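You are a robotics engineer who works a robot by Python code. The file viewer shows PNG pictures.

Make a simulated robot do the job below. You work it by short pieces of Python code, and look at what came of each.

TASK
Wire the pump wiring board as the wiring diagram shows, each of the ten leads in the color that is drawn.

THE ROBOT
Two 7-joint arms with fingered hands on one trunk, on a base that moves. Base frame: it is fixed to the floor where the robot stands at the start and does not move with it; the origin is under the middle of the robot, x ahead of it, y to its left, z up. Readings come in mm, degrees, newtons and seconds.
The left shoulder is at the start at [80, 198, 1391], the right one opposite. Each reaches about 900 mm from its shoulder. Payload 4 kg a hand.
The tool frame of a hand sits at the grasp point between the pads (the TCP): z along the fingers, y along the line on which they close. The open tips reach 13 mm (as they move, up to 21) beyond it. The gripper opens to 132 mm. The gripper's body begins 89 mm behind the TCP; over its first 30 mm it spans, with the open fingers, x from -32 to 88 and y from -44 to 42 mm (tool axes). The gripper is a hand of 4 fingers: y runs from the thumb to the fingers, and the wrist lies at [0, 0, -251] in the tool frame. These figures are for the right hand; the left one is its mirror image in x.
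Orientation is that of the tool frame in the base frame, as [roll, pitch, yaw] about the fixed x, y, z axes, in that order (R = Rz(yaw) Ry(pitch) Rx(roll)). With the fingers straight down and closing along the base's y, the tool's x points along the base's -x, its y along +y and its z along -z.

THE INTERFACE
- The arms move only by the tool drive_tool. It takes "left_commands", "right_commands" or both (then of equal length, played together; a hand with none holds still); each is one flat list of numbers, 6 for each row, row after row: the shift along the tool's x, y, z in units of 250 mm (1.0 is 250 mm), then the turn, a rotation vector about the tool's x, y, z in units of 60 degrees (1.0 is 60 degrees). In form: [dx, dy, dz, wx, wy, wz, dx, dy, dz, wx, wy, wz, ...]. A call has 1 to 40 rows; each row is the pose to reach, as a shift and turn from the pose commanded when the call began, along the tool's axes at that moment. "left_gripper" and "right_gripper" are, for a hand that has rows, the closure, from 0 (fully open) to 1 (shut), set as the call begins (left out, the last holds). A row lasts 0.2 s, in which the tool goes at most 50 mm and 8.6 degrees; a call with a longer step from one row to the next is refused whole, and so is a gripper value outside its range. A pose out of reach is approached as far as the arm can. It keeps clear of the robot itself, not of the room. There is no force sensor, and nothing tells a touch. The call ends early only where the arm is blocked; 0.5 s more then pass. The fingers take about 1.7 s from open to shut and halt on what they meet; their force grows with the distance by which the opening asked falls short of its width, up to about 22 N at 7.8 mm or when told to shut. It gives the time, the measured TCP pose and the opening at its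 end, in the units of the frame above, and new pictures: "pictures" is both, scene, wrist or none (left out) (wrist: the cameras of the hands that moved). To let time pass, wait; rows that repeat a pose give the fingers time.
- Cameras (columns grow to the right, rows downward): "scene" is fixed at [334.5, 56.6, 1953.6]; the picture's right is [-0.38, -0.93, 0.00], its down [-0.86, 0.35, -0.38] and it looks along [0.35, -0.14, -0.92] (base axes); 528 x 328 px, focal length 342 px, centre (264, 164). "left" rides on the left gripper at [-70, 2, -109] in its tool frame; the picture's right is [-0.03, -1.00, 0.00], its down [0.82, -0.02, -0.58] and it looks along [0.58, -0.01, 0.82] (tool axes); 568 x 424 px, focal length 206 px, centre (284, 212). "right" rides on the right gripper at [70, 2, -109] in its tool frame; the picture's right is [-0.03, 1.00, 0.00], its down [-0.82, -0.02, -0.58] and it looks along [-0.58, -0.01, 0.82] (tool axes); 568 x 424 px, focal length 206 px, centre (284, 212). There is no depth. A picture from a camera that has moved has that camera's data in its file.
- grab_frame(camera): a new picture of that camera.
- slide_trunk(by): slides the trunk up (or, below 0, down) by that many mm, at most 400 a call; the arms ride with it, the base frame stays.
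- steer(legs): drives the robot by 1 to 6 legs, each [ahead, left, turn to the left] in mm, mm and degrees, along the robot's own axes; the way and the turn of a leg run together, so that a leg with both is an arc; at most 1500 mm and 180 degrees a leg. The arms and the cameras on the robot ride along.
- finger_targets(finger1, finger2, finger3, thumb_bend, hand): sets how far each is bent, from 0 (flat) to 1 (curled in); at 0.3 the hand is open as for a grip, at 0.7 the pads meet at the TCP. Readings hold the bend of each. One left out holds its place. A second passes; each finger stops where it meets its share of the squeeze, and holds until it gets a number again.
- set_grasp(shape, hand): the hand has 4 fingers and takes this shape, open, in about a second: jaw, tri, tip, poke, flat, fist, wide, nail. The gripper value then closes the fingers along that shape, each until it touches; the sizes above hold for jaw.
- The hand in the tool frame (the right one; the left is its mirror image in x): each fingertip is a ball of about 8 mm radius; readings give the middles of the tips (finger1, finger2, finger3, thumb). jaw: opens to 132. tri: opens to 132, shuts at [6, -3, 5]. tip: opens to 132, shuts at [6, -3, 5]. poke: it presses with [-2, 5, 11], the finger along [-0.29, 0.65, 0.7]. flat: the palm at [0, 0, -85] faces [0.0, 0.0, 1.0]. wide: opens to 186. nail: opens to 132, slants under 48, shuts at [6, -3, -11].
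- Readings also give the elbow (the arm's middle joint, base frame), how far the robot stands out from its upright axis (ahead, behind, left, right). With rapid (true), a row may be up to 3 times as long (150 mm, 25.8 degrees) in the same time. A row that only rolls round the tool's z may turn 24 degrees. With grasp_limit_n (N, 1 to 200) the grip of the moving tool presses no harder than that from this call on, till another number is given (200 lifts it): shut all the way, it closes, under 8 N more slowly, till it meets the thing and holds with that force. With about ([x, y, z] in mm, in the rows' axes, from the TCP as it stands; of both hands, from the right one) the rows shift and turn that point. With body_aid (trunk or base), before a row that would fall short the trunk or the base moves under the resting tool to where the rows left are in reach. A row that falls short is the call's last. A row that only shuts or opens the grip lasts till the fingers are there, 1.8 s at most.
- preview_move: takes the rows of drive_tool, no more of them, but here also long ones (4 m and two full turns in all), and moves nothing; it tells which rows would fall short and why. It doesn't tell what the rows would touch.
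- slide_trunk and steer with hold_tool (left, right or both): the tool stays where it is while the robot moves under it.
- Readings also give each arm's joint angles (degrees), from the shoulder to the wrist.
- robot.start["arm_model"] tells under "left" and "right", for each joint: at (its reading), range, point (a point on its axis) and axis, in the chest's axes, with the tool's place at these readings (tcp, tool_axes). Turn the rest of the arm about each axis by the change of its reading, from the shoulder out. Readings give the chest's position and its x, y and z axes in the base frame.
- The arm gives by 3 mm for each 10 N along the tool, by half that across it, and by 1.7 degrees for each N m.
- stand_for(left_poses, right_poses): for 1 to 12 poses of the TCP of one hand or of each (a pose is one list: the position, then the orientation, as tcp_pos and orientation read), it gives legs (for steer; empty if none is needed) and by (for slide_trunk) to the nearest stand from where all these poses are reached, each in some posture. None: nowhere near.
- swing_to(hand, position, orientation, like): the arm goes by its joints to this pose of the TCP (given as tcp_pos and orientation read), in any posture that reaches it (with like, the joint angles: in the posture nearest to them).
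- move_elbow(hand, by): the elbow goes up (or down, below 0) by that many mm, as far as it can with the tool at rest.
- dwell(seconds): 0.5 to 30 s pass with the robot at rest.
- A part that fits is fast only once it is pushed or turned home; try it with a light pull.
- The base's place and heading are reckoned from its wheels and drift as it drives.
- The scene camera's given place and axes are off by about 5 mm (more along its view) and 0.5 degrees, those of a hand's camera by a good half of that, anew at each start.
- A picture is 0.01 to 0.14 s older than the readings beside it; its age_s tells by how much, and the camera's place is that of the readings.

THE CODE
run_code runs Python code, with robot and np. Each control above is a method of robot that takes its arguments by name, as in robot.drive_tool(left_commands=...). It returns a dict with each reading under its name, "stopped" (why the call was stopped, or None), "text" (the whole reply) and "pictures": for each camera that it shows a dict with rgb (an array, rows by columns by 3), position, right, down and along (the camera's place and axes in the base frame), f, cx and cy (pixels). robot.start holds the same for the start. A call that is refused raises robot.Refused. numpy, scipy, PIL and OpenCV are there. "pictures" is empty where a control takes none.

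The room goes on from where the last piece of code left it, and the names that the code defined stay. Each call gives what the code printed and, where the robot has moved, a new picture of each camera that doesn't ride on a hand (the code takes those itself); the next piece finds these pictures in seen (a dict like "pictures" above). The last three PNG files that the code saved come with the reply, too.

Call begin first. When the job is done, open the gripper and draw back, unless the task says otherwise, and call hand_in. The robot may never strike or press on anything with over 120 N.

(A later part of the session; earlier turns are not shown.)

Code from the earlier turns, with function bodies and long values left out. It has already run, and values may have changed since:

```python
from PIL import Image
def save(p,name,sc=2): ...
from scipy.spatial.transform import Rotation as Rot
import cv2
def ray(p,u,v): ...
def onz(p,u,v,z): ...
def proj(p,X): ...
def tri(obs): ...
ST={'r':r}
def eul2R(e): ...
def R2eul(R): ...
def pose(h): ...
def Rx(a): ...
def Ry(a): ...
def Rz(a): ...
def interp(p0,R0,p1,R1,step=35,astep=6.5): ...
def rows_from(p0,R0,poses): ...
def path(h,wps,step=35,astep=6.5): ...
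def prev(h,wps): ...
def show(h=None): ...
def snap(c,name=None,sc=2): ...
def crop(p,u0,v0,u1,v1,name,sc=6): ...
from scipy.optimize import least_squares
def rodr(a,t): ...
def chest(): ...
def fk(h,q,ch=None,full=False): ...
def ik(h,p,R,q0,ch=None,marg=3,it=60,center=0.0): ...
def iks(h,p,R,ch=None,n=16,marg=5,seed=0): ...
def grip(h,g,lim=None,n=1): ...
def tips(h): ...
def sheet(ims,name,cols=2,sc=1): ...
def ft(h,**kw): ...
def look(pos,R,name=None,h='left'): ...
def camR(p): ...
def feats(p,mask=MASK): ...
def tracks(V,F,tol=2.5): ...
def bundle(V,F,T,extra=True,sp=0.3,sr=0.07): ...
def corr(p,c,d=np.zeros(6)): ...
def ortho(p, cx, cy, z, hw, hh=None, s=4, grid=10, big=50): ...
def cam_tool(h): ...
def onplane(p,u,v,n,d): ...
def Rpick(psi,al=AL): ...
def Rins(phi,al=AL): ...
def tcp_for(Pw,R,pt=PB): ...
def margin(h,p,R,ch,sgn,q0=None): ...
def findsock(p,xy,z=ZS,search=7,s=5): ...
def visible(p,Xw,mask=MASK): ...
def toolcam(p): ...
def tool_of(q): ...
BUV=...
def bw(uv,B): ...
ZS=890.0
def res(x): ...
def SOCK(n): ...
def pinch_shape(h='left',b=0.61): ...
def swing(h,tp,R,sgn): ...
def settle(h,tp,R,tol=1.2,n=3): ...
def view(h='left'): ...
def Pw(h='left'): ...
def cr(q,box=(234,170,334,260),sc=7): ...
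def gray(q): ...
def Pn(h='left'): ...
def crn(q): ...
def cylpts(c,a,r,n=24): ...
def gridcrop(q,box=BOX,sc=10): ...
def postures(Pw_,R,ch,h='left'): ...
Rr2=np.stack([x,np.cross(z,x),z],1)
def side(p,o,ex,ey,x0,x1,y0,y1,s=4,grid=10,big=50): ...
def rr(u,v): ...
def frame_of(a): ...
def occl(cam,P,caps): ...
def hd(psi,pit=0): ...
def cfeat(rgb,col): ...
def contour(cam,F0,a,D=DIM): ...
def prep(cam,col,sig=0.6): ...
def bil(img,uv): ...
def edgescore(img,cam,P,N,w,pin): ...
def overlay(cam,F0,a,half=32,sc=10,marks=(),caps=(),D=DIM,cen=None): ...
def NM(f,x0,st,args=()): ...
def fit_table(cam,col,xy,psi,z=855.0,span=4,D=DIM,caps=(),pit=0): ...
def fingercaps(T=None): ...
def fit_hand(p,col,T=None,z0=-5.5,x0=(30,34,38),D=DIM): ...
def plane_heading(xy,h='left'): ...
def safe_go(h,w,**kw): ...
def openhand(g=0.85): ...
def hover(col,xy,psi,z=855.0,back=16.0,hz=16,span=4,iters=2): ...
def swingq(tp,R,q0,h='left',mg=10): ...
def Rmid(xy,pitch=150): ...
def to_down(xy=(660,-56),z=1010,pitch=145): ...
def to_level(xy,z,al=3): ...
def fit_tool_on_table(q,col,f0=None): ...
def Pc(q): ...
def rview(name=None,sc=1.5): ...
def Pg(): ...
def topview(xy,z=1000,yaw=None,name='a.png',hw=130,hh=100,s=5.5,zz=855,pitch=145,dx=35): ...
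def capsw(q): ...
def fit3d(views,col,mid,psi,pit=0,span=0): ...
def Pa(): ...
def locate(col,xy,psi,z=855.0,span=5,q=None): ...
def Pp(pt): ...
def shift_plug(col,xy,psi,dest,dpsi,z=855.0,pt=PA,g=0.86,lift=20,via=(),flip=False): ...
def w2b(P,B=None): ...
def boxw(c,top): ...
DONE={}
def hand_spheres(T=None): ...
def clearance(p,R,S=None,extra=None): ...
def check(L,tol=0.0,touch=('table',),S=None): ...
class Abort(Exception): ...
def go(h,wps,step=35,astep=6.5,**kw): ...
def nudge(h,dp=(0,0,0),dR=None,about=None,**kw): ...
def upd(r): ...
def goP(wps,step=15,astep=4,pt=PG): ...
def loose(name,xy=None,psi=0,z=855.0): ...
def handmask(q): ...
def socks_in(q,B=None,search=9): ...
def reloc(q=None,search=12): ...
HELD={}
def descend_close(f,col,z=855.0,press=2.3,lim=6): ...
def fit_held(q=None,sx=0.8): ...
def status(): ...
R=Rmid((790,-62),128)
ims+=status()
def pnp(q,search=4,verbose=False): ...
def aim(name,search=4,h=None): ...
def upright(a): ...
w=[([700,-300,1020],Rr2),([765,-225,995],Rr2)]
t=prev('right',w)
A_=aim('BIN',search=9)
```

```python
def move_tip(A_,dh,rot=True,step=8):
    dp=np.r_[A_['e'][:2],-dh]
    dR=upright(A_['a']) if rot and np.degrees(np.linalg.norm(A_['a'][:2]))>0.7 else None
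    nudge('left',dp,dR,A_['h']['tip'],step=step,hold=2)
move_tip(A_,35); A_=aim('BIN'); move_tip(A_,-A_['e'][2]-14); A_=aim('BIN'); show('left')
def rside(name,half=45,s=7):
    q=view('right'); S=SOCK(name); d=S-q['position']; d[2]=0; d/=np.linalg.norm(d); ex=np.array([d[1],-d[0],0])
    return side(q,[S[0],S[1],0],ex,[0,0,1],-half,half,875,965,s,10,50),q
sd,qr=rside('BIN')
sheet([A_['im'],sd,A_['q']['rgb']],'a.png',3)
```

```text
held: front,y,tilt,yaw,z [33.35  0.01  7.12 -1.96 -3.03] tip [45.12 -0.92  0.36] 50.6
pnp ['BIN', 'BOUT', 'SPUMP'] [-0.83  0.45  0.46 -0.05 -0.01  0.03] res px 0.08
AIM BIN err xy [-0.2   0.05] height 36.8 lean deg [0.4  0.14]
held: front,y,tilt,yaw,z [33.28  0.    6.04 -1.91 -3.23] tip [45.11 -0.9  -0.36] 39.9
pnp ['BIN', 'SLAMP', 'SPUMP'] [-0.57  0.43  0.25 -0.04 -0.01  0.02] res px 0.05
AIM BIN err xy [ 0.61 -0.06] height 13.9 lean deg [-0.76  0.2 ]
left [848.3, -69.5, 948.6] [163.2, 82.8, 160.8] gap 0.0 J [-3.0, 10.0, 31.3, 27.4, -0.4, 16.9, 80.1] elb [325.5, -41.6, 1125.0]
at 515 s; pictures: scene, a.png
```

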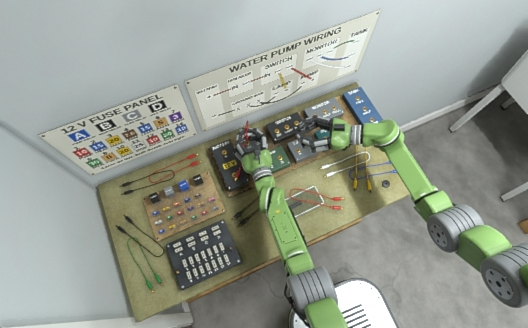

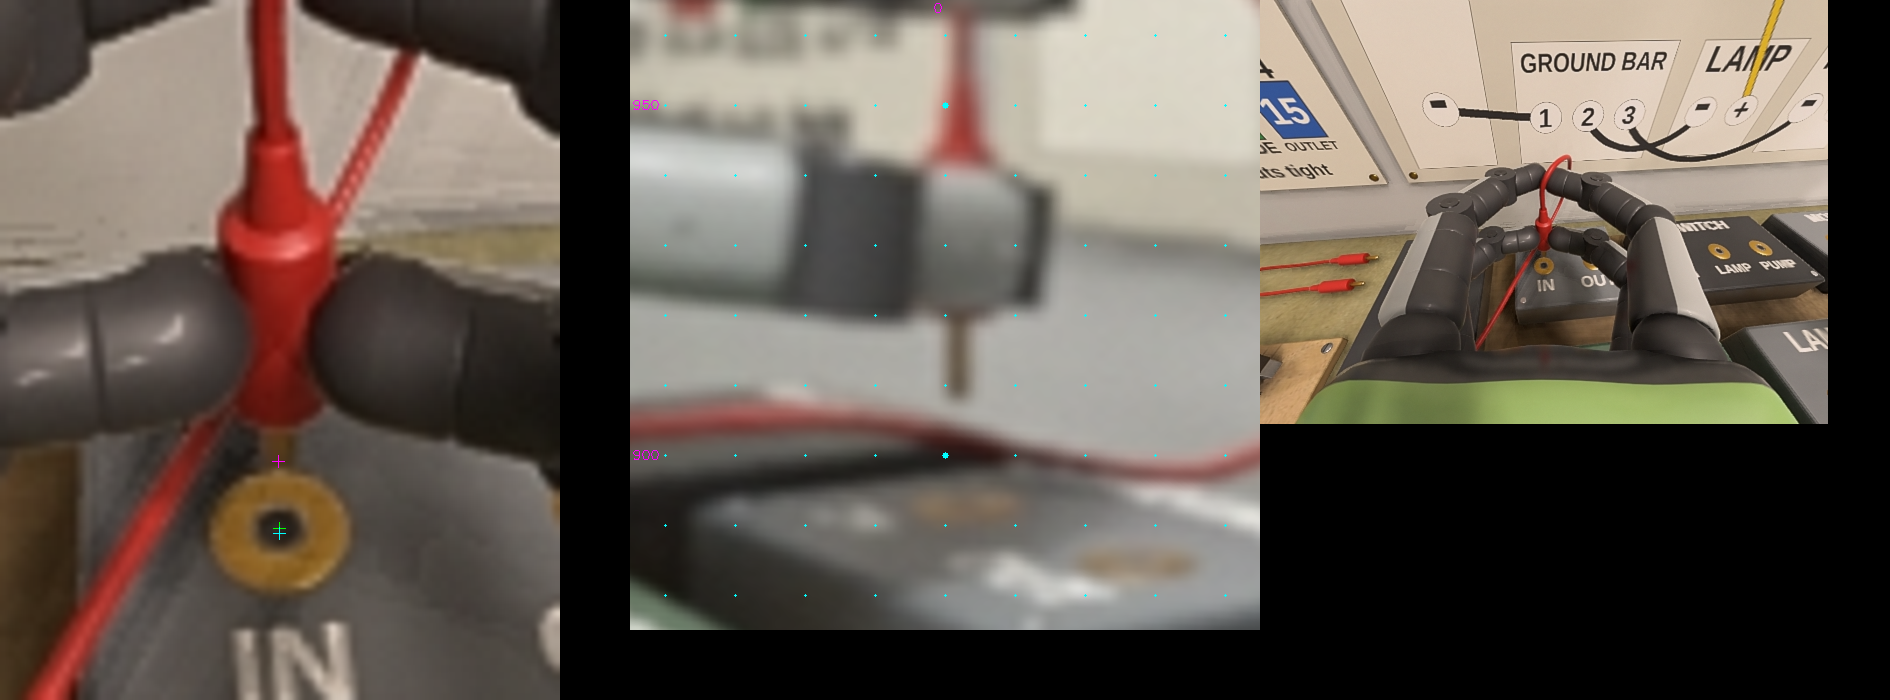

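```python
nudge('left',[1.3,0,-10.5],step=4,hold=2); A_=aim('BIN'); sd,qr=rside('BIN',30,7)
ims=[A_['im'],sd]
sheet(ims,'a.png',2)
```

```text
held: front,y,tilt,yaw,z [32.97 -0.04  7.1  -1.76 -3.55] tip [44.75 -0.86 -0.21] 36.9
pnp ['BIN', 'SLAMP', 'SPUMP'] [-0.97  0.74  0.26 -0.02 -0.01  0.04] res px 0.02
AIM BIN err xy [-1.66 -0.18] height 5.0 lean deg [0.35 0.37]
at 516 s; pictures: scene, a.png
```

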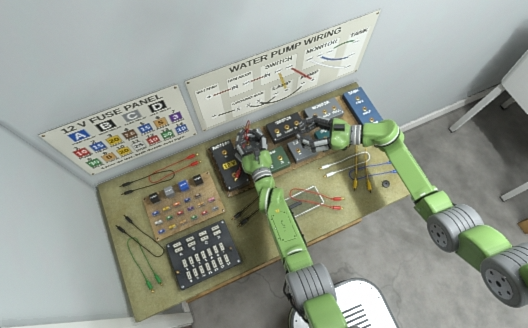

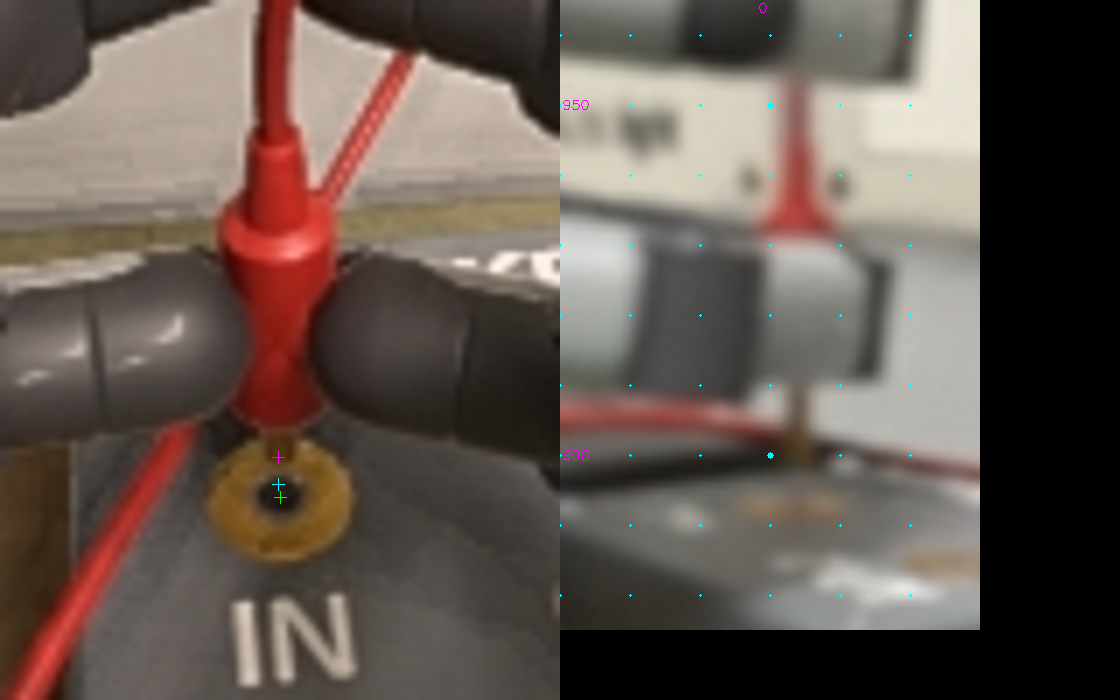

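```python
ims=[]
for d in (10,6):
    nudge('left',[-0.2,0,-d],step=2,hold=2); A_=aim('BIN'); sd,qr=rside('BIN',30,7); ims+=[A_['im'],sd]; tips('left'); print(Pg(),ST['r']['left_orientation'])
sheet(ims,'a.png',4,0.8)
```

```text
held: front,y,tilt,yaw,z [32.69 -0.04  4.82 -0.4  -1.79] tip [44.6  -0.22  0.45] 36.1
pnp ['SLAMP', 'SPUMP'] [-1.17  0.7  -0.04  0.01  0.01 -0.05] res px 0.04
AIM BIN err xy [-2.13 -0.71] height -5.2 lean deg [-1.93  1.71]
fingers 0.0 [0.71, 0.73, 0.73, 0.67] [[-18.8, 7.2, 5.2], [18.4, 9.7, -10.2], [18.2, -11.1, -10.2], [-19.2, -6.7, -2.2]]
[841.32 -67.32 912.86] [163.1, 82.8, 160.7]
held: front,y,tilt,yaw,z [ 32.73  -0.08 -23.66   2.41  -5.78] tip [ 42.46   0.95 -16.5 ] 21.7
pnp ['SLAMP', 'SPUMP'] [-1.3   0.53 -0.34  0.04  0.02 -0.  ] res px 0.03
AIM BIN err xy [14.97 -2.23] height -6.9 lean deg [-28.87   5.28]
fingers 0.0 [0.71, 0.73, 0.73, 0.67] [[-18.8, 7.2, 5.2], [18.4, 9.7, -10.2], [18.2, -11.1, -10.2], [-19.2, -6.7, -2.2]]
[839.79 -68.72 905.57] [163.0, 82.7, 160.7]
at 519 s; pictures: scene, a.png
```

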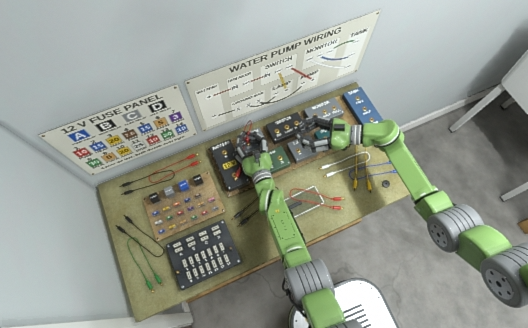

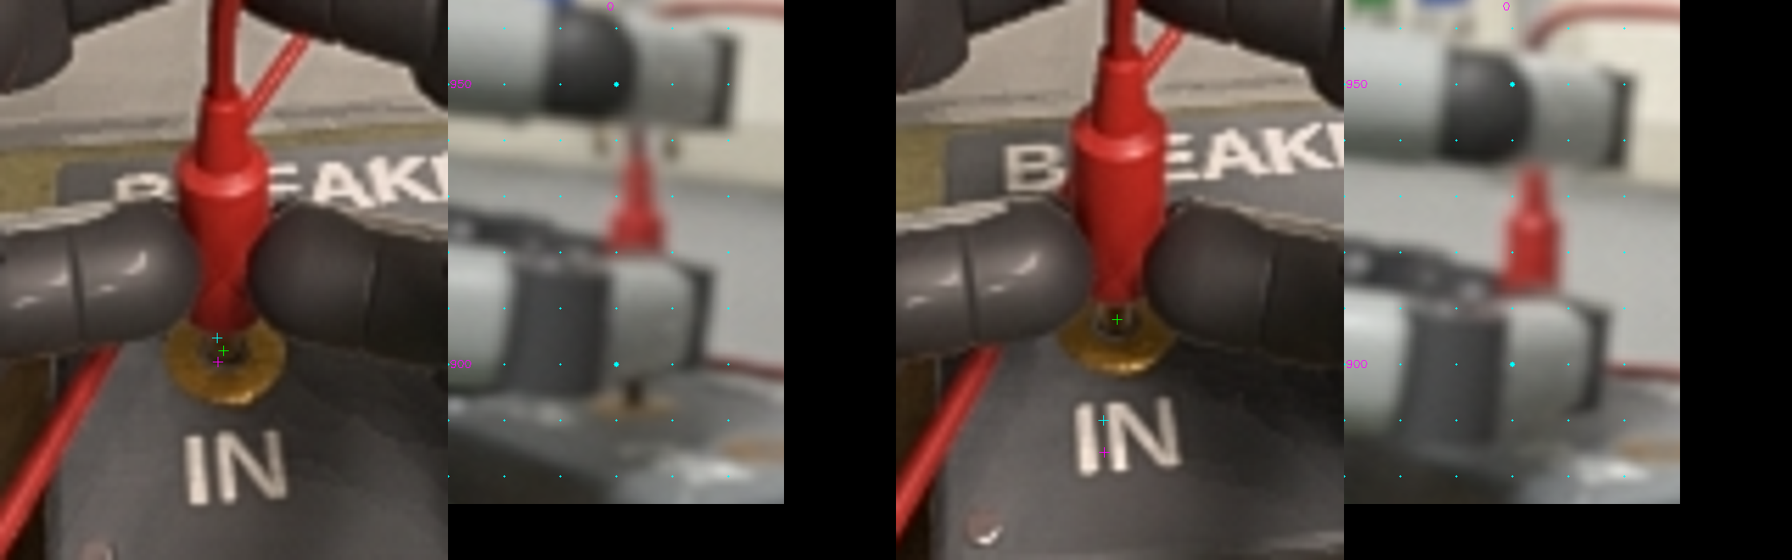

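```python
q=A_['q']; o=A_['o']
Image.fromarray(gridcrop(q,(254,200,314,270),14)).save('a.png')
Image.fromarray(rside('BIN',30,10)[0]).save('b.png')
print(proj(o,SOCK('BIN')))
cam=toolcam(q); img=prep(cam,'red'); caps=fingercaps(); pt,Rt=tool_of(o); St=Rt.T@(SOCK('BIN')-pt); print('socket in tool',St)
for depth in (-1,0,1,2,3,4,6):
    def f(x):
        a=np.array([1,np.tan(np.radians(x[1])),np.tan(np.radians(x[0]))]); a/=np.linalg.norm(a); F_=St+np.array([0,x[2],0])-a*(12-depth)
        P,N,w,pn=contour(cam,F_,a); return -edgescore(img,cam,P,N,w*occl(cam,P,caps)*(~pn)+1e-6,pn)
    s=min((NM(f,[t,0,0],[2,2,.5]) for t in(0,7,14)),key=lambda s:s.fun); print(depth,s.x,-s.fun)
```

```text
[283.46 247.05]
socket in tool [33.75 -0.36 -2.38]
-1 [14.66 -1.57 -0.27] 47.75171322239753
0 [13.15 -1.4  -0.2 ] 48.47824183896016
1 [11.31 -1.02  0.02] 48.819880545094506
2 [ 9.61 -1.26 -0.15] 48.79374870505262
3 [6.76 0.27 0.68] 48.32767039078819
4 [4.37 0.34 0.66] 47.43538085577962
6 [-1.2   0.29  0.62] 44.57227924586131
at 519 s; pictures: a.png, b.png
```

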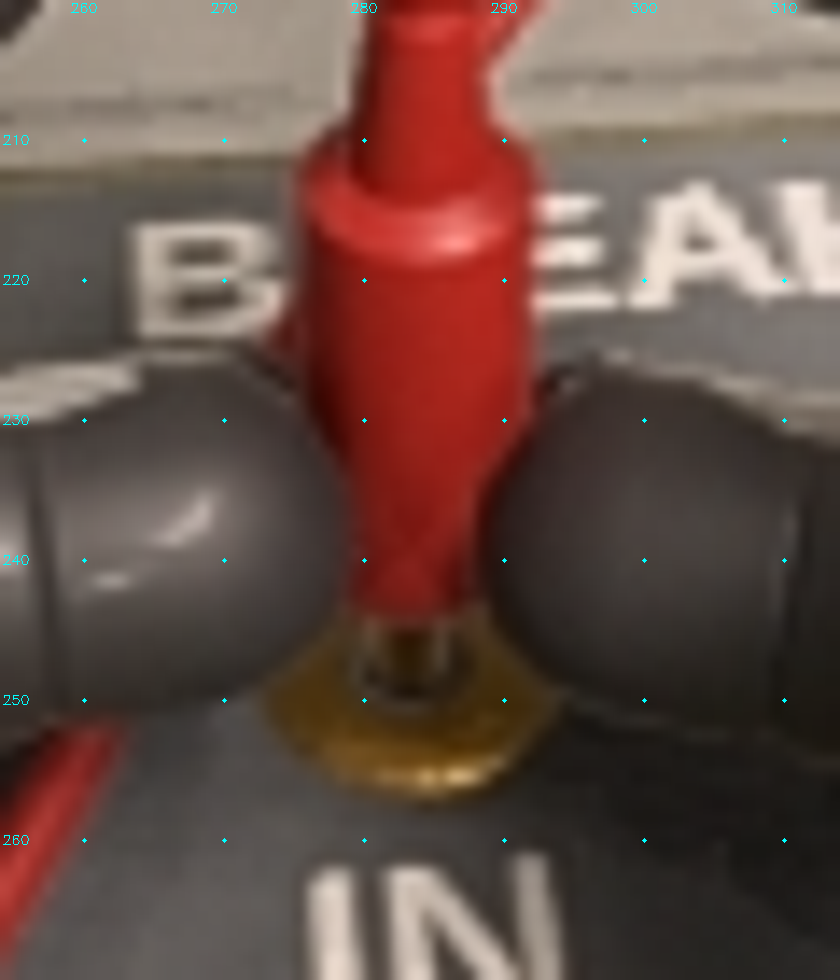

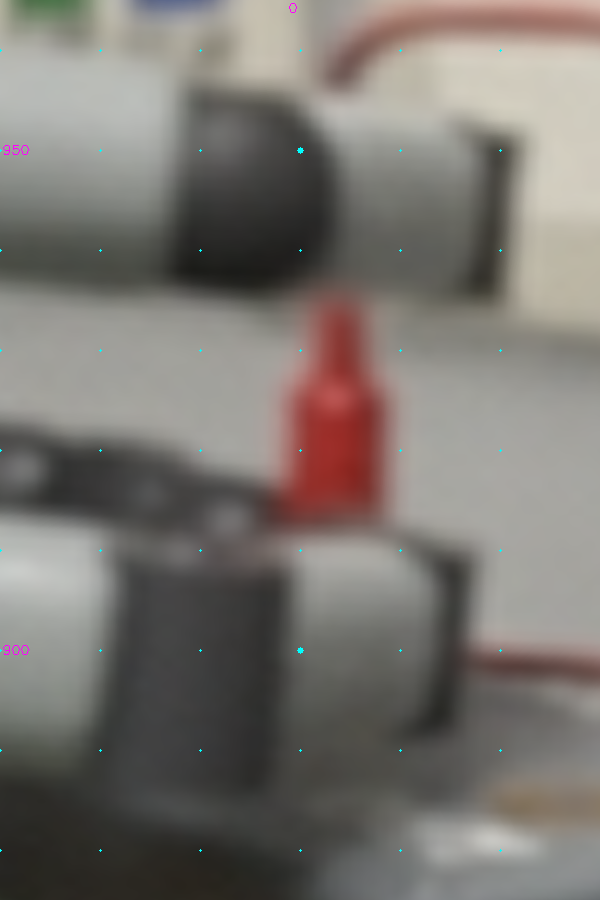

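```python
ims=[rside('BIN',25,7)[0]]
upd(robot.drive_tool(left_commands=[0.]*6,grasp_limit_n=30))
ft('left',finger2=0.77,finger3=0.77); upd(robot.dwell(seconds=0.7)); tips('left')
ims.append(rside('BIN',25,7)[0]); a=cr(view(),(254,190,314,280),7)
nudge('left',[0,0,-4],step=1.5,hold=2); print(Pg()); tips('left')
ims.append(rside('BIN',25,7)[0]); ims+=[a,cr(view(),(254,190,314,280),7)]
sheet(ims,'a.png',5,0.85)
```

```text
fingers 1.5 [0.7, 0.72, 0.72, 0.65] [[-18.8, 7.2, 5.2], [17.9, 8.5, -3.8], [17.7, -9.0, -4.2], [-19.4, -8.3, -0.5]]
[839.25 -67.79 906.05]
fingers 1.5 [0.7, 0.72, 0.72, 0.65] [[-18.8, 7.2, 5.2], [17.9, 8.5, -3.8], [18.9, -9.9, -4.6], [-19.4, -8.3, -0.5]]
at 524 s; pictures: scene, a.png
```

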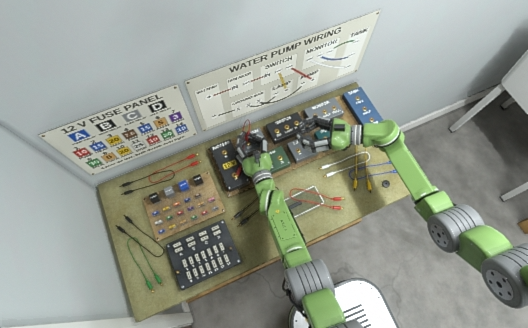

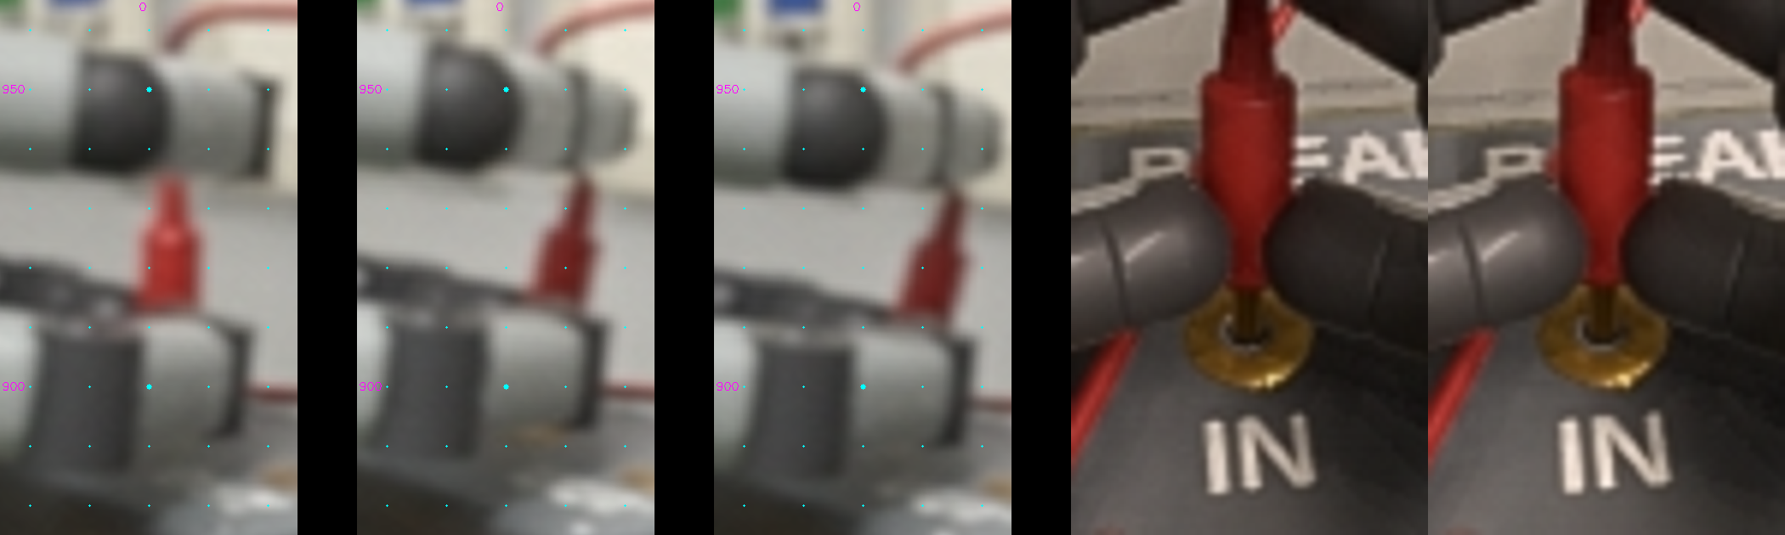

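```python
ims=[]
for dp in ([-2.5,0,0],[-2,0,0]):
    nudge('left',dp,step=1.5,hold=2); print(Pg(),ST['r']['left_orientation']); tips('left')
    ims+=[rside('BIN',25,7)[0],cr(view(),(254,190,314,280),7)]
sheet(ims,'a.png',4,0.85)
```

```text
[838.38 -67.31 905.23] [162.7, 83.0, 160.2]
fingers 1.5 [0.7, 0.72, 0.72, 0.65] [[-18.8, 7.2, 5.2], [17.3, 10.2, -2.7], [18.2, -9.8, -3.2], [-19.4, -8.3, -0.5]]
[836.28 -68.11 905.53] [162.7, 83.0, 160.2]
fingers 1.5 [0.7, 0.72, 0.72, 0.65] [[-18.8, 7.2, 5.2], [17.3, 10.2, -2.7], [18.2, -9.8, -3.2], [-19.4, -8.3, -0.5]]
at 526 s; pictures: scene, a.png
```

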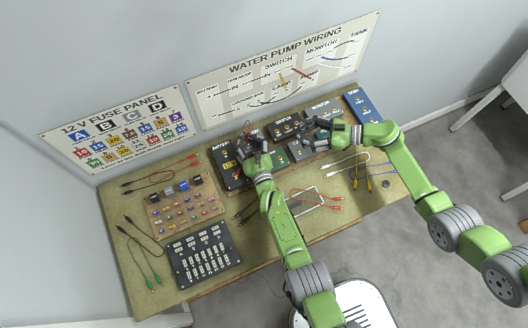

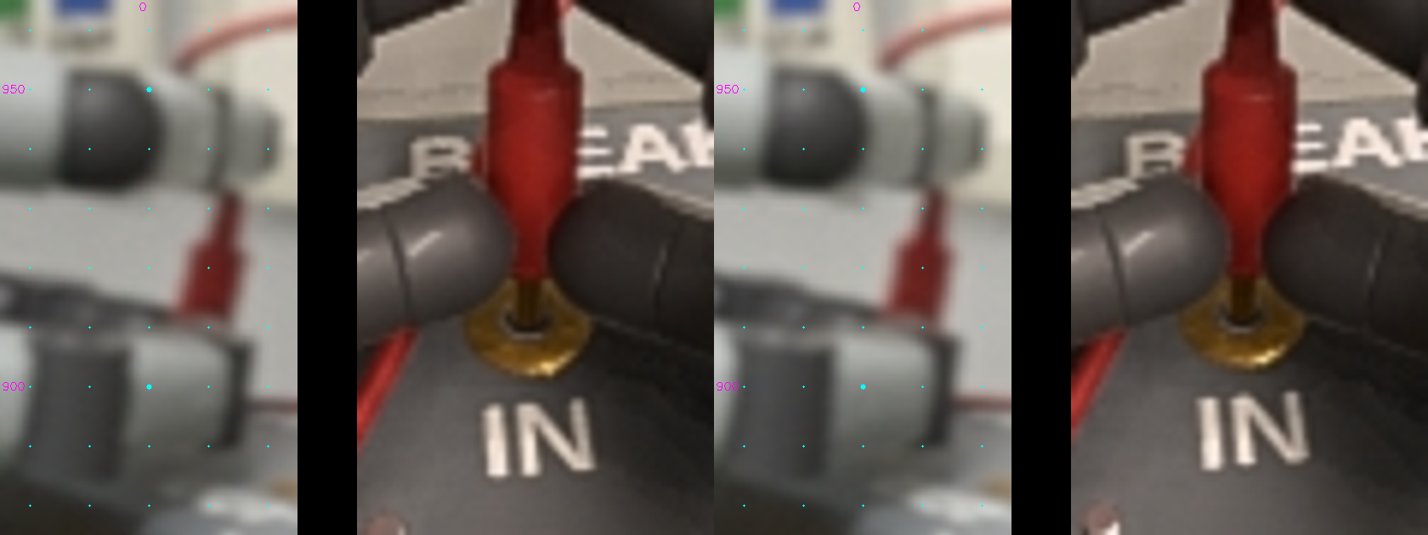

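```python
ims=[]
for dp in ([-2,0,0],[-1.5,0,0],[0,0,-3]):
    nudge('left',dp,step=1.5,hold=2); print(Pg(),ST['r']['left_orientation']); tips('left')
    ims+=[rside('BIN',25,7)[0],cr(view(),(254,190,314,280),7)]
sheet(ims,'a.png',6,0.7)
```

```text
[835.61 -68.32 905.22] [162.6, 83.1, 160.1]
fingers 1.1 [0.7, 0.72, 0.72, 0.65] [[-18.8, 7.2, 5.2], [18.2, 9.1, -3.6], [18.2, -9.8, -3.2], [-19.4, -8.3, -0.5]]
[832.41 -67.54 904.72] [162.9, 83.1, 160.5]
fingers 5.6 [0.71, 0.72, 0.71, 0.66] [[-17.0, 5.8, 5.3], [17.5, 7.7, -1.5], [17.8, -8.4, -1.0], [-18.9, -13.8, 4.6]]
[830.98 -68.41 903.93] [162.7, 83.0, 160.2]
fingers 5.5 [0.71, 0.71, 0.71, 0.66] [[-17.0, 5.8, 5.3], [18.3, 9.1, -0.3], [17.8, -8.4, -1.0], [-18.9, -13.8, 4.6]]
at 529 s; pictures: scene, a.png
```

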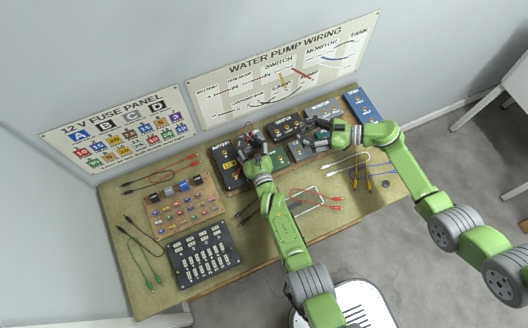

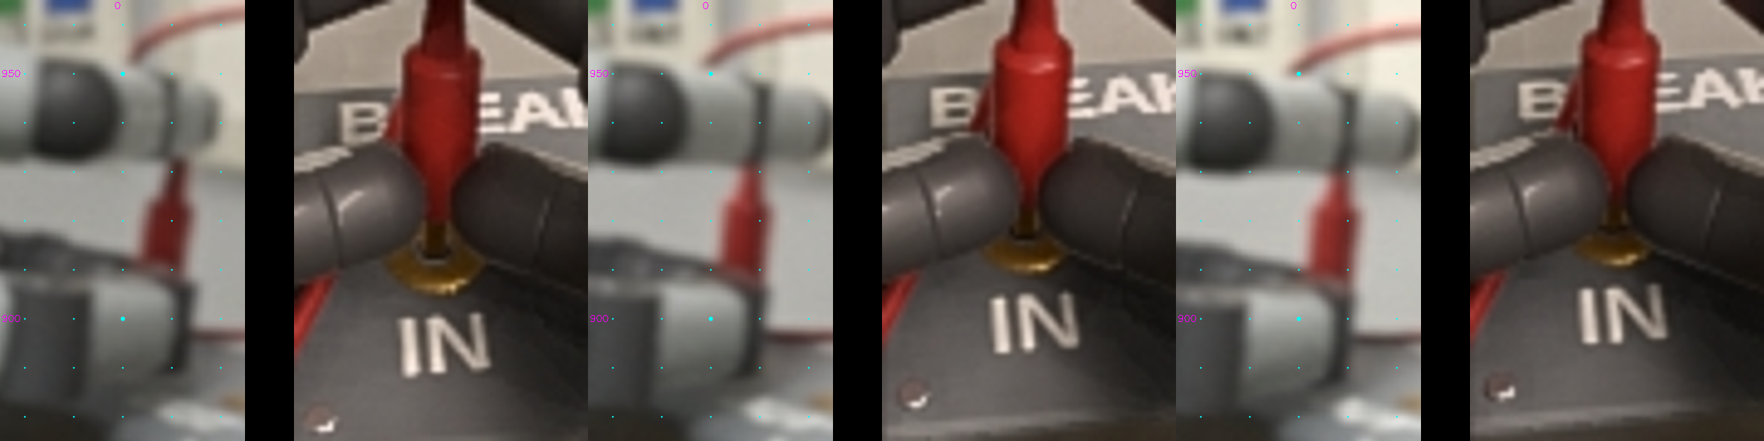

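```python
nudge('left',[1,0,5],step=2,hold=1); print(Pg())
for i in range(2): ft('left',finger2=0.62,finger3=0.62)
tips('left')
nudge('left',[0,0,12],step=4,hold=2); print(Pg())
q=view(); sheet([rside('BIN',25,7)[0],cr(q,(244,170,324,280),6)],'a.png',2)
```

```text
[831.08 -67.92 903.48]
fingers 5.5 [0.71, 0.62, 0.62, 0.66] [[-17.6, 5.2, 4.7], [18.7, 21.2, 4.8], [17.7, -20.9, 4.9], [-18.9, -13.8, 4.6]]
[833.32 -67.5  915.06]
at 535 s; pictures: scene, a.png
```

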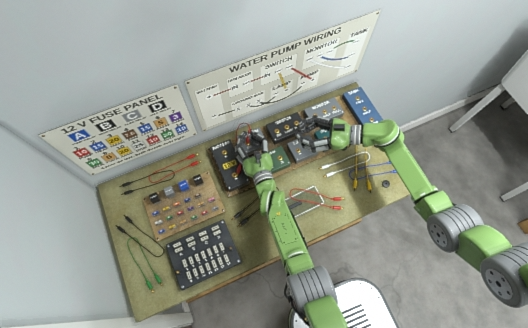

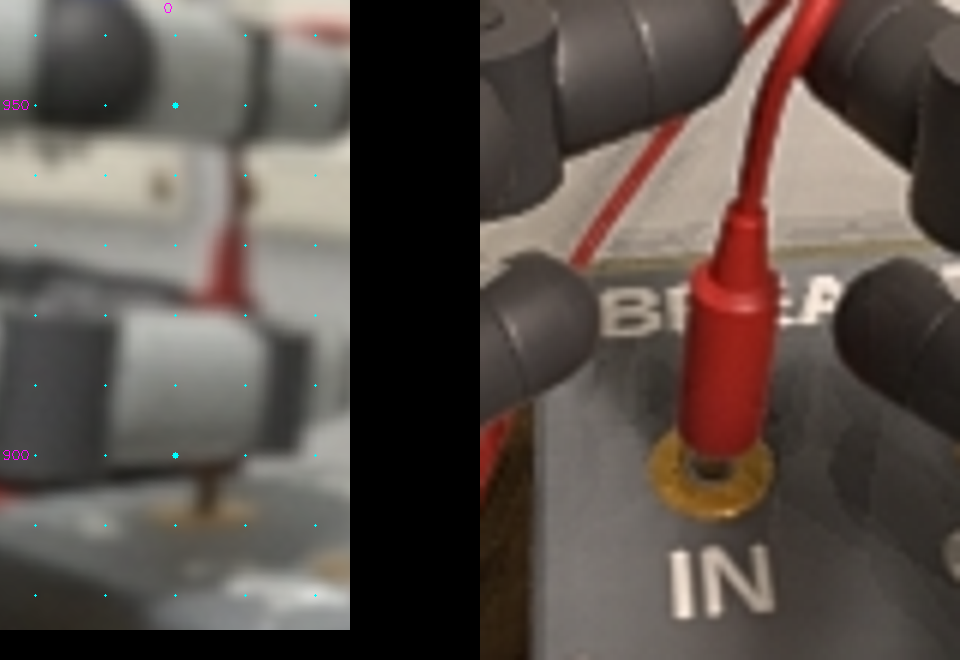

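```python
PJ=np.array([18,0,5.0])
def fit_sock(o,name,col,caps=(),d0=(4,8,12),pri=0.02):
    img=prep(o,col); S=SOCK(name)
    def par(x):
        a=np.array([-np.tan(np.radians(x[1])),-np.tan(np.radians(x[2])),-1]); a/=np.linalg.norm(a); return S-a*(12-x[0]),a
    def f(x):
        P,N,w,pn=contour(o,*par(x)); return -edgescore(img,o,P,N,w*occl(o,P,caps)*(~pn)+1e-6,pn)+pri*x[1]**2+max(0,x[0]-12.5)**2*3
    g=sorted((f([d,tx,ty]),d,tx,ty) for d in np.arange(0,13,1.5) for tx in(-8,0,8) for ty in(-8,-4,0,4,8))
    s=min((NM(f,c[1:],[1,2,2]) for c in g[:3]),key=lambda s:s.fun); F_,a=par(s.x)
    print('in socket: depth,lean x,y',s.x,round(-s.fun,1)); return dict(x=s.x,F=F_,a=a,im=overlay(o,F_,a,40,6,caps=caps),score=-s.fun)
def hand_vs(name,pt=PJ,search=4):
    q=view(); o,obs=pnp(q,search,True); p,R=tool_of(o); return p+R@pt-SOCK(name),o
HELD.pop('fit',None); DONE['BIN']=0; sv=DONE.pop('BIN')
d,o=hand_vs('BIN'); g=fit_sock(o,'BIN','red'); print(d)
nudge('left',np.array([1.0,-1.0,39.5])-d,step=5,hold=2); d,o=hand_vs('BIN'); print(d)
ims=[g['im']]
upd(robot.drive_tool(left_commands=[0.]*6,grasp_limit_n=22))
for i in range(2): ft('left',finger2=0.70,finger3=0.70)
tips('left'); ims+=[cr(view(),(244,170,324,280),5),rside('BIN',25,6)[0]]
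sheet(ims,'a.png',3)
```

```text
pnp ['SLAMP', 'SPUMP'] [ 0.46  0.11  0.09 -0.   -0.01 -0.02] res px 0.03
in socket: depth,lean x,y [ 3.79 -0.71 -6.8 ] 45.8
[ 2.87 -1.46 23.43]
pnp ['SPUMP'] [-1.33 -0.18 -0.05  0.    0.01 -0.02] res px 0.01
[ 0.81 -0.42 39.71]
fingers 5.2 [0.71, 0.7, 0.7, 0.66] [[-17.6, 5.2, 4.7], [17.5, 9.3, 5.1], [18.2, -7.9, 5.0], [-18.9, -13.8, 4.6]]
at 545 s; pictures: scene, a.png
```

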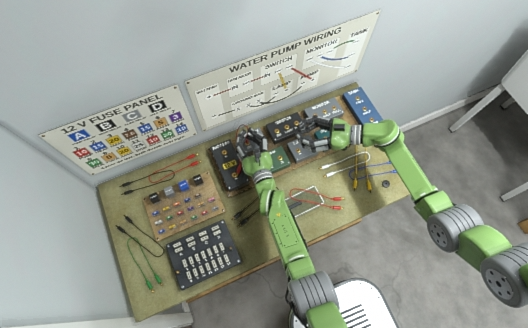

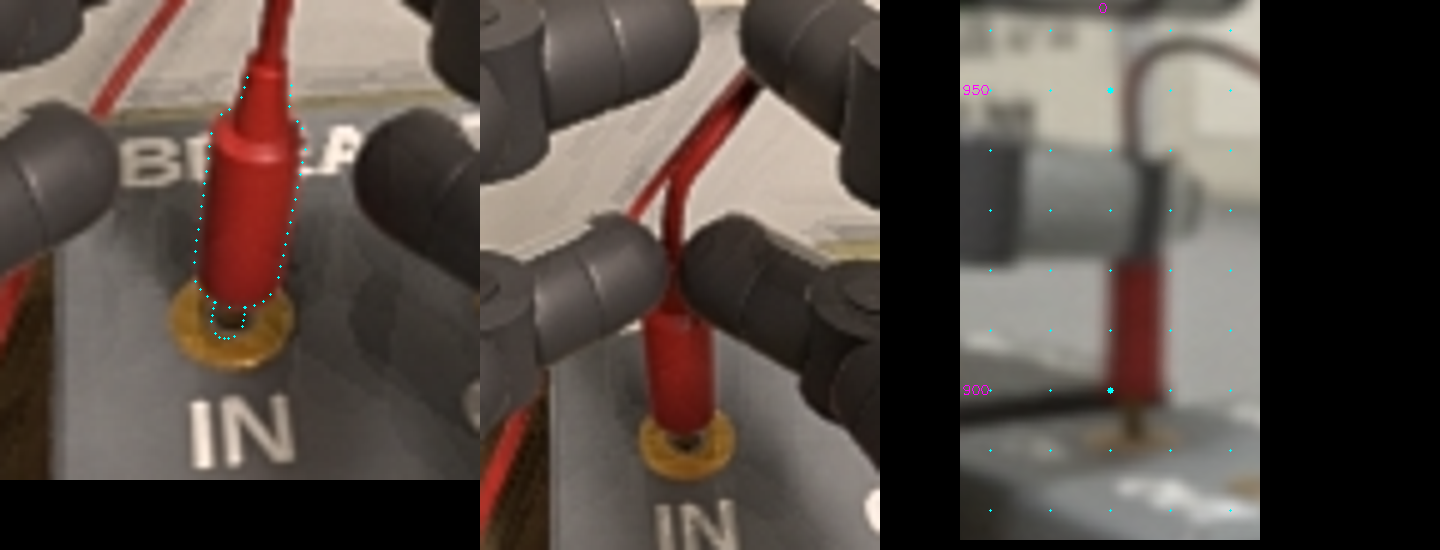

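```python
ims=[]; i2=[]
for k in range(4):
    nudge('left',[0,0,-3],step=1.5,hold=2); d,o=hand_vs('BIN'); print(k,d,np.array(ST['r']['left_fingertips'])[1:3].ravel())
    ims.append(cr(o,(254,190,314,290),5)); i2.append(rside('BIN',20,6)[0])
sheet(ims+i2,'a.png',4)
```

```text
pnp ['SPUMP'] [-0.27  0.89 -0.1   0.01  0.01  0.  ] res px 0.0
0 [ 0.64  0.66 39.64] [17.5  9.3  5.1 18.2 -7.9  5. ]
pnp ['SPUMP'] [ 0.83 -0.76  0.12 -0.01 -0.01  0.01] res px 0.01
1 [ 1.06 -0.57 38.19] [17.5  9.3  5.1 18.2 -7.9  5. ]
pnp ['SPUMP'] [-1.66  0.31 -0.12  0.01  0.01 -0.02] res px 0.01
2 [ 0.09  0.62 35.27] [ 18.1   6.7   6.8  18.2 -11.5   5.9]
pnp ['SPUMP'] [-2.15  1.43 -0.25  0.02  0.02 -0.02] res px 0.02
3 [ 0.    1.43 35.75] [ 17.5   6.9   5.4  18.2 -11.5   5.9]
at 549 s; pictures: scene, a.png
```

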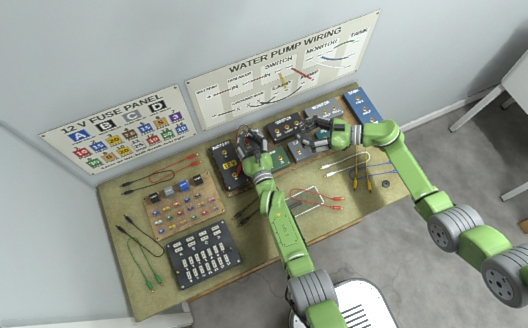

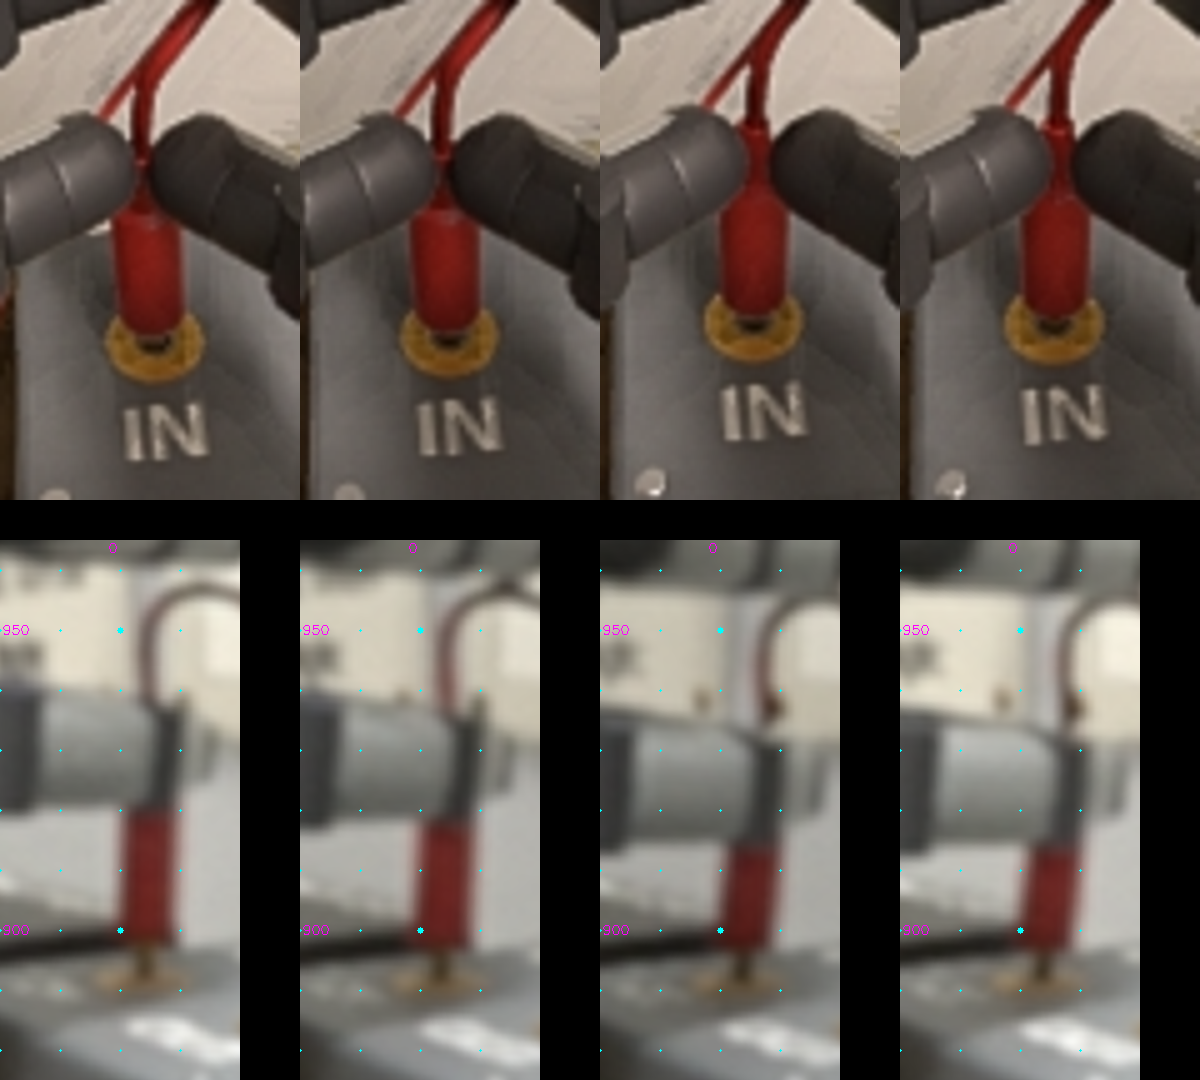

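```python
ims=[]; i2=[]
for dp in ([-2,0,0],[-2,0,0],[-1.5,1,0],[0,-2,0]):
    nudge('left',dp,step=1.5,hold=2); d,o=hand_vs('BIN'); print(dp,d,np.array(ST['r']['left_fingertips'])[1:3].ravel())
    ims.append(cr(o,(254,190,314,290),5)); i2.append(rside('BIN',20,6)[0])
sheet(ims+i2,'a.png',4)
```

```text
pnp ['SPUMP'] [-0.55  1.13 -0.14  0.01  0.01  0.  ] res px 0.01
[-2, 0, 0] [-0.28  0.82 35.28] [ 18.4   6.8   6.8  18.2 -11.5   5.9]
pnp ['SLAMP', 'SPUMP'] [-0.2  -0.61 -0.15  0.01  0.01  0.04] res px 0.04
[-2, 0, 0] [-1.91 -0.13 34.9 ] [ 18.4   6.8   6.8  18.2 -11.5   5.9]
pnp ['SLAMP', 'SPUMP'] [ 0.02  0.91 -0.02  0.    0.   -0.  ] res px 0.01
[-1.5, 1, 0] [-4.54  1.44 34.27] [ 18.4   6.8   6.8  18.2 -11.5   5.9]
pnp ['SLAMP', 'SPUMP'] [-0.12 -0.54  0.3  -0.03 -0.01 -0.06] res px 0.06
[0, -2, 0] [-3.78 -0.17 33.88] [ 18.4   6.8   6.8  18.2 -11.5   5.9]
at 552 s; pictures: scene, a.png
```

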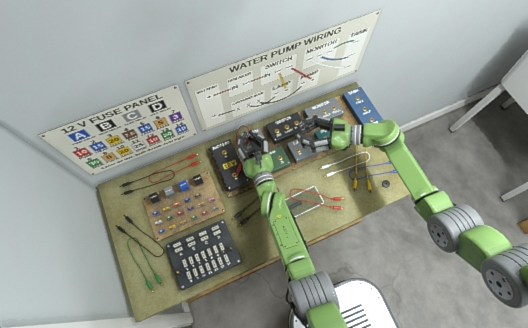

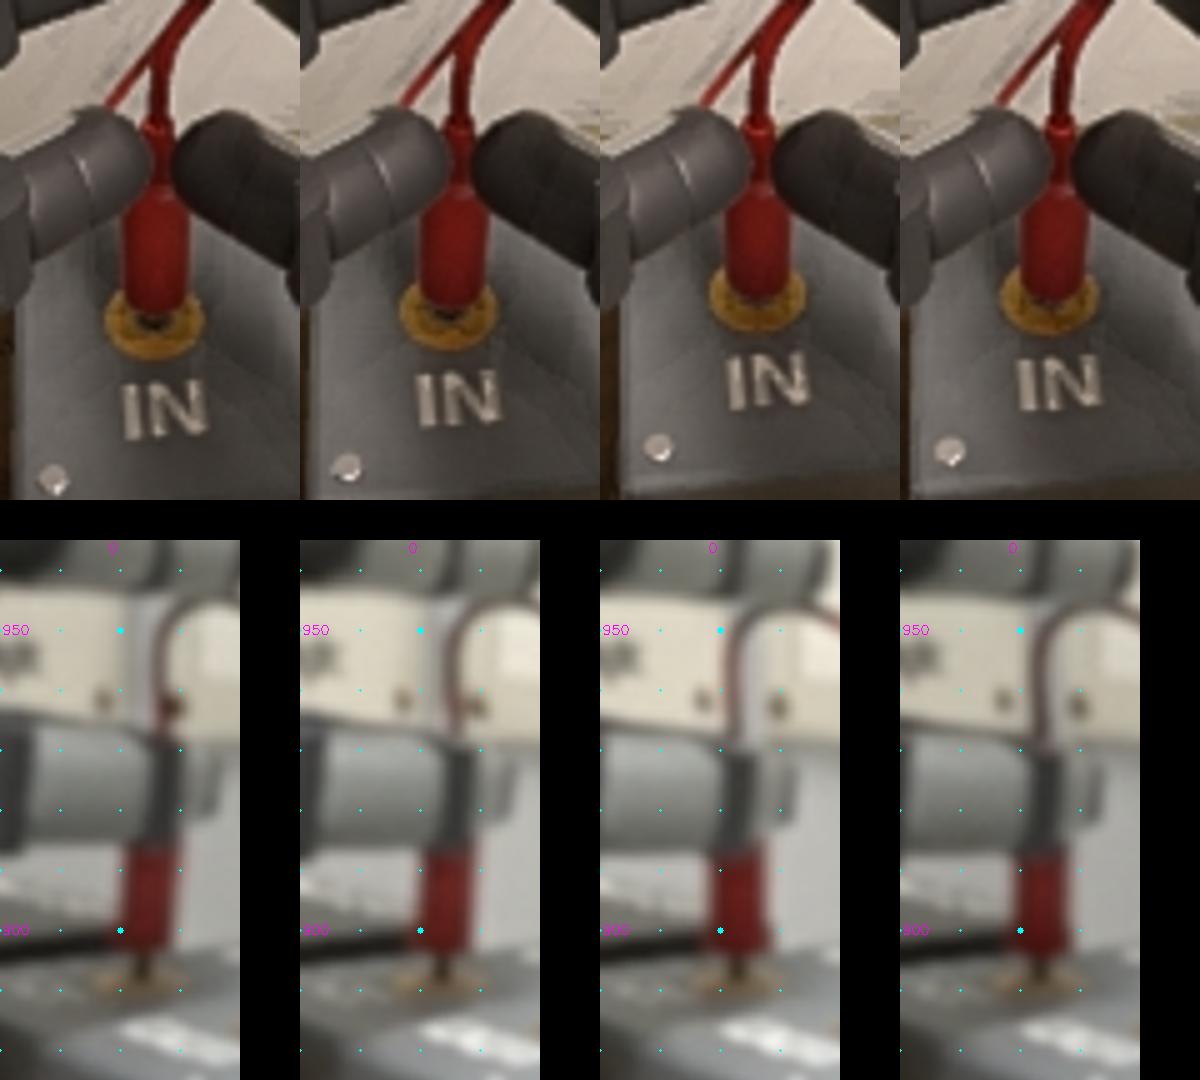

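```python
ims=[]; i2=[]
for dp in ([0,0,-2],[0,0,-2],[0,0,-2]):
    nudge('left',dp,step=1.5,hold=3); d,o=hand_vs('BIN'); print(dp,d,np.array(ST['r']['left_fingertips'])[1:3].ravel(),ST['r']['left_orientation'])
    ims.append(cr(o,(254,190,314,290),5)); i2.append(rside('BIN',20,6)[0])
sheet(ims+i2,'a.png',3)
```

```text
pnp ['SLAMP', 'SPUMP'] [-1.49  1.05 -0.28  0.03  0.02 -0.03] res px 0.06
[0, 0, -2] [-4.5  -0.54 33.56] [ 18.    7.6   7.2  18.2 -11.5   5.9] [161.3, 83.5, 158.8]
pnp ['SLAMP', 'SPUMP'] [-0.41  0.28  0.29 -0.03 -0.01 -0.05] res px 0.07
[0, 0, -2] [-5.3  -0.51 27.44] [ 17.6   9.6   6.8  18.2 -11.5   5.9] [162.6, 83.3, 160.3]
pnp ['SLAMP', 'SPUMP'] [-1.67  0.13  0.02  0.    0.01 -0.06] res px 0.05
[0, 0, -2] [-5.95 -0.21 25.18] [ 17.6   9.6   6.8  18.2 -11.5   5.9] [162.5, 83.1, 160.1]
at 556 s; pictures: scene, a.png
```

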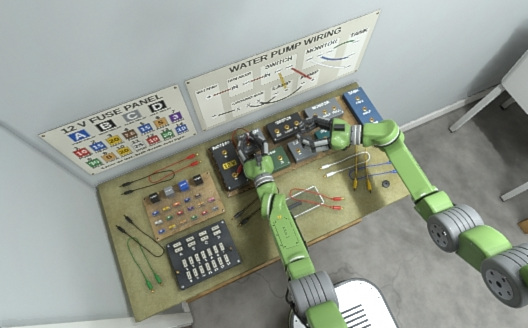

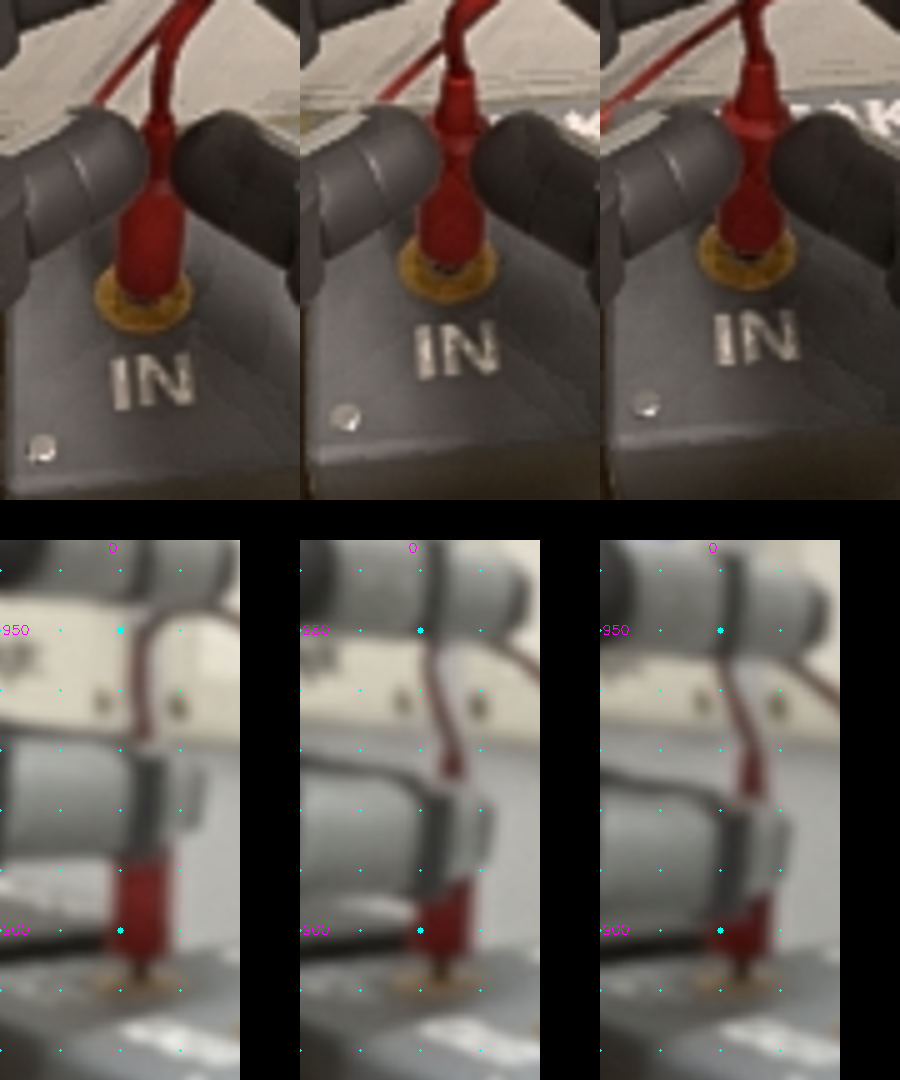

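```python
for i in range(2): ft('left',finger2=0.62,finger3=0.62,finger1=0.6,thumb_bend=0.6)
nudge('left',[-6,0,16],step=4,hold=1)
upd(robot.drive_tool(left_commands=[0.]*6,grasp_limit_n=200))
ims=[rside('BIN',20,6)[0]]
upd(robot.set_grasp(shape='nail',hand='left')); grip('left',0.85); upd(robot.dwell(seconds=0.7)); tips('left')
PK=np.array([18,0,-7.0])
d,o=hand_vs('BIN',PK); print(d); g=fit_sock(o,'BIN','red'); ims.append(g['im'])
nudge('left',np.array([0,0,42.0])-d,step=5,hold=2); d,o=hand_vs('BIN',PK); print(d)
nudge('left',np.array([0,0,37.0])-d,step=3,hold=2); d,o=hand_vs('BIN',PK); print(d)
grip('left',0.98,22); upd(robot.dwell(seconds=0.7)); tips('left')
ims+=[cr(view(),(244,180,324,290),5),rside('BIN',20,6)[0]]
sheet(ims,'a.png',4)
```

```text
nail 18.6 [0.7, 0.7, 0.7, 0.54] [[-18.5, 17.7, -11.2], [18.5, 17.4, -11.2], [18.7, -18.3, -11.0], [-18.5, -17.2, -10.2]]
pnp ['SPUMP'] [ 1.06 -0.4   0.1  -0.01 -0.01  0.01] res px 0.01
[-22.38  -1.25  39.62]
in socket: depth,lean x,y [ 6.12 -2.84 -4.66] 42.9
pnp ['BOUT', 'SPUMP'] [ 0.14  0.87  0.56 -0.03 -0.02 -0.07] res px 0.03
[ 0.56  0.41 43.13]
pnp ['SPUMP'] [-1.09  0.2  -0.07  0.01  0.01 -0.01] res px 0.01
[-0.22 -0.18 34.95]
nail 3.1 [0.74, 0.74, 0.74, 0.6] [[-18.3, 8.7, -11.4], [17.7, 10.5, -11.2], [18.0, -10.4, -11.1], [-19.0, -8.7, -11.4]]
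at 569 s; pictures: scene, a.png
```

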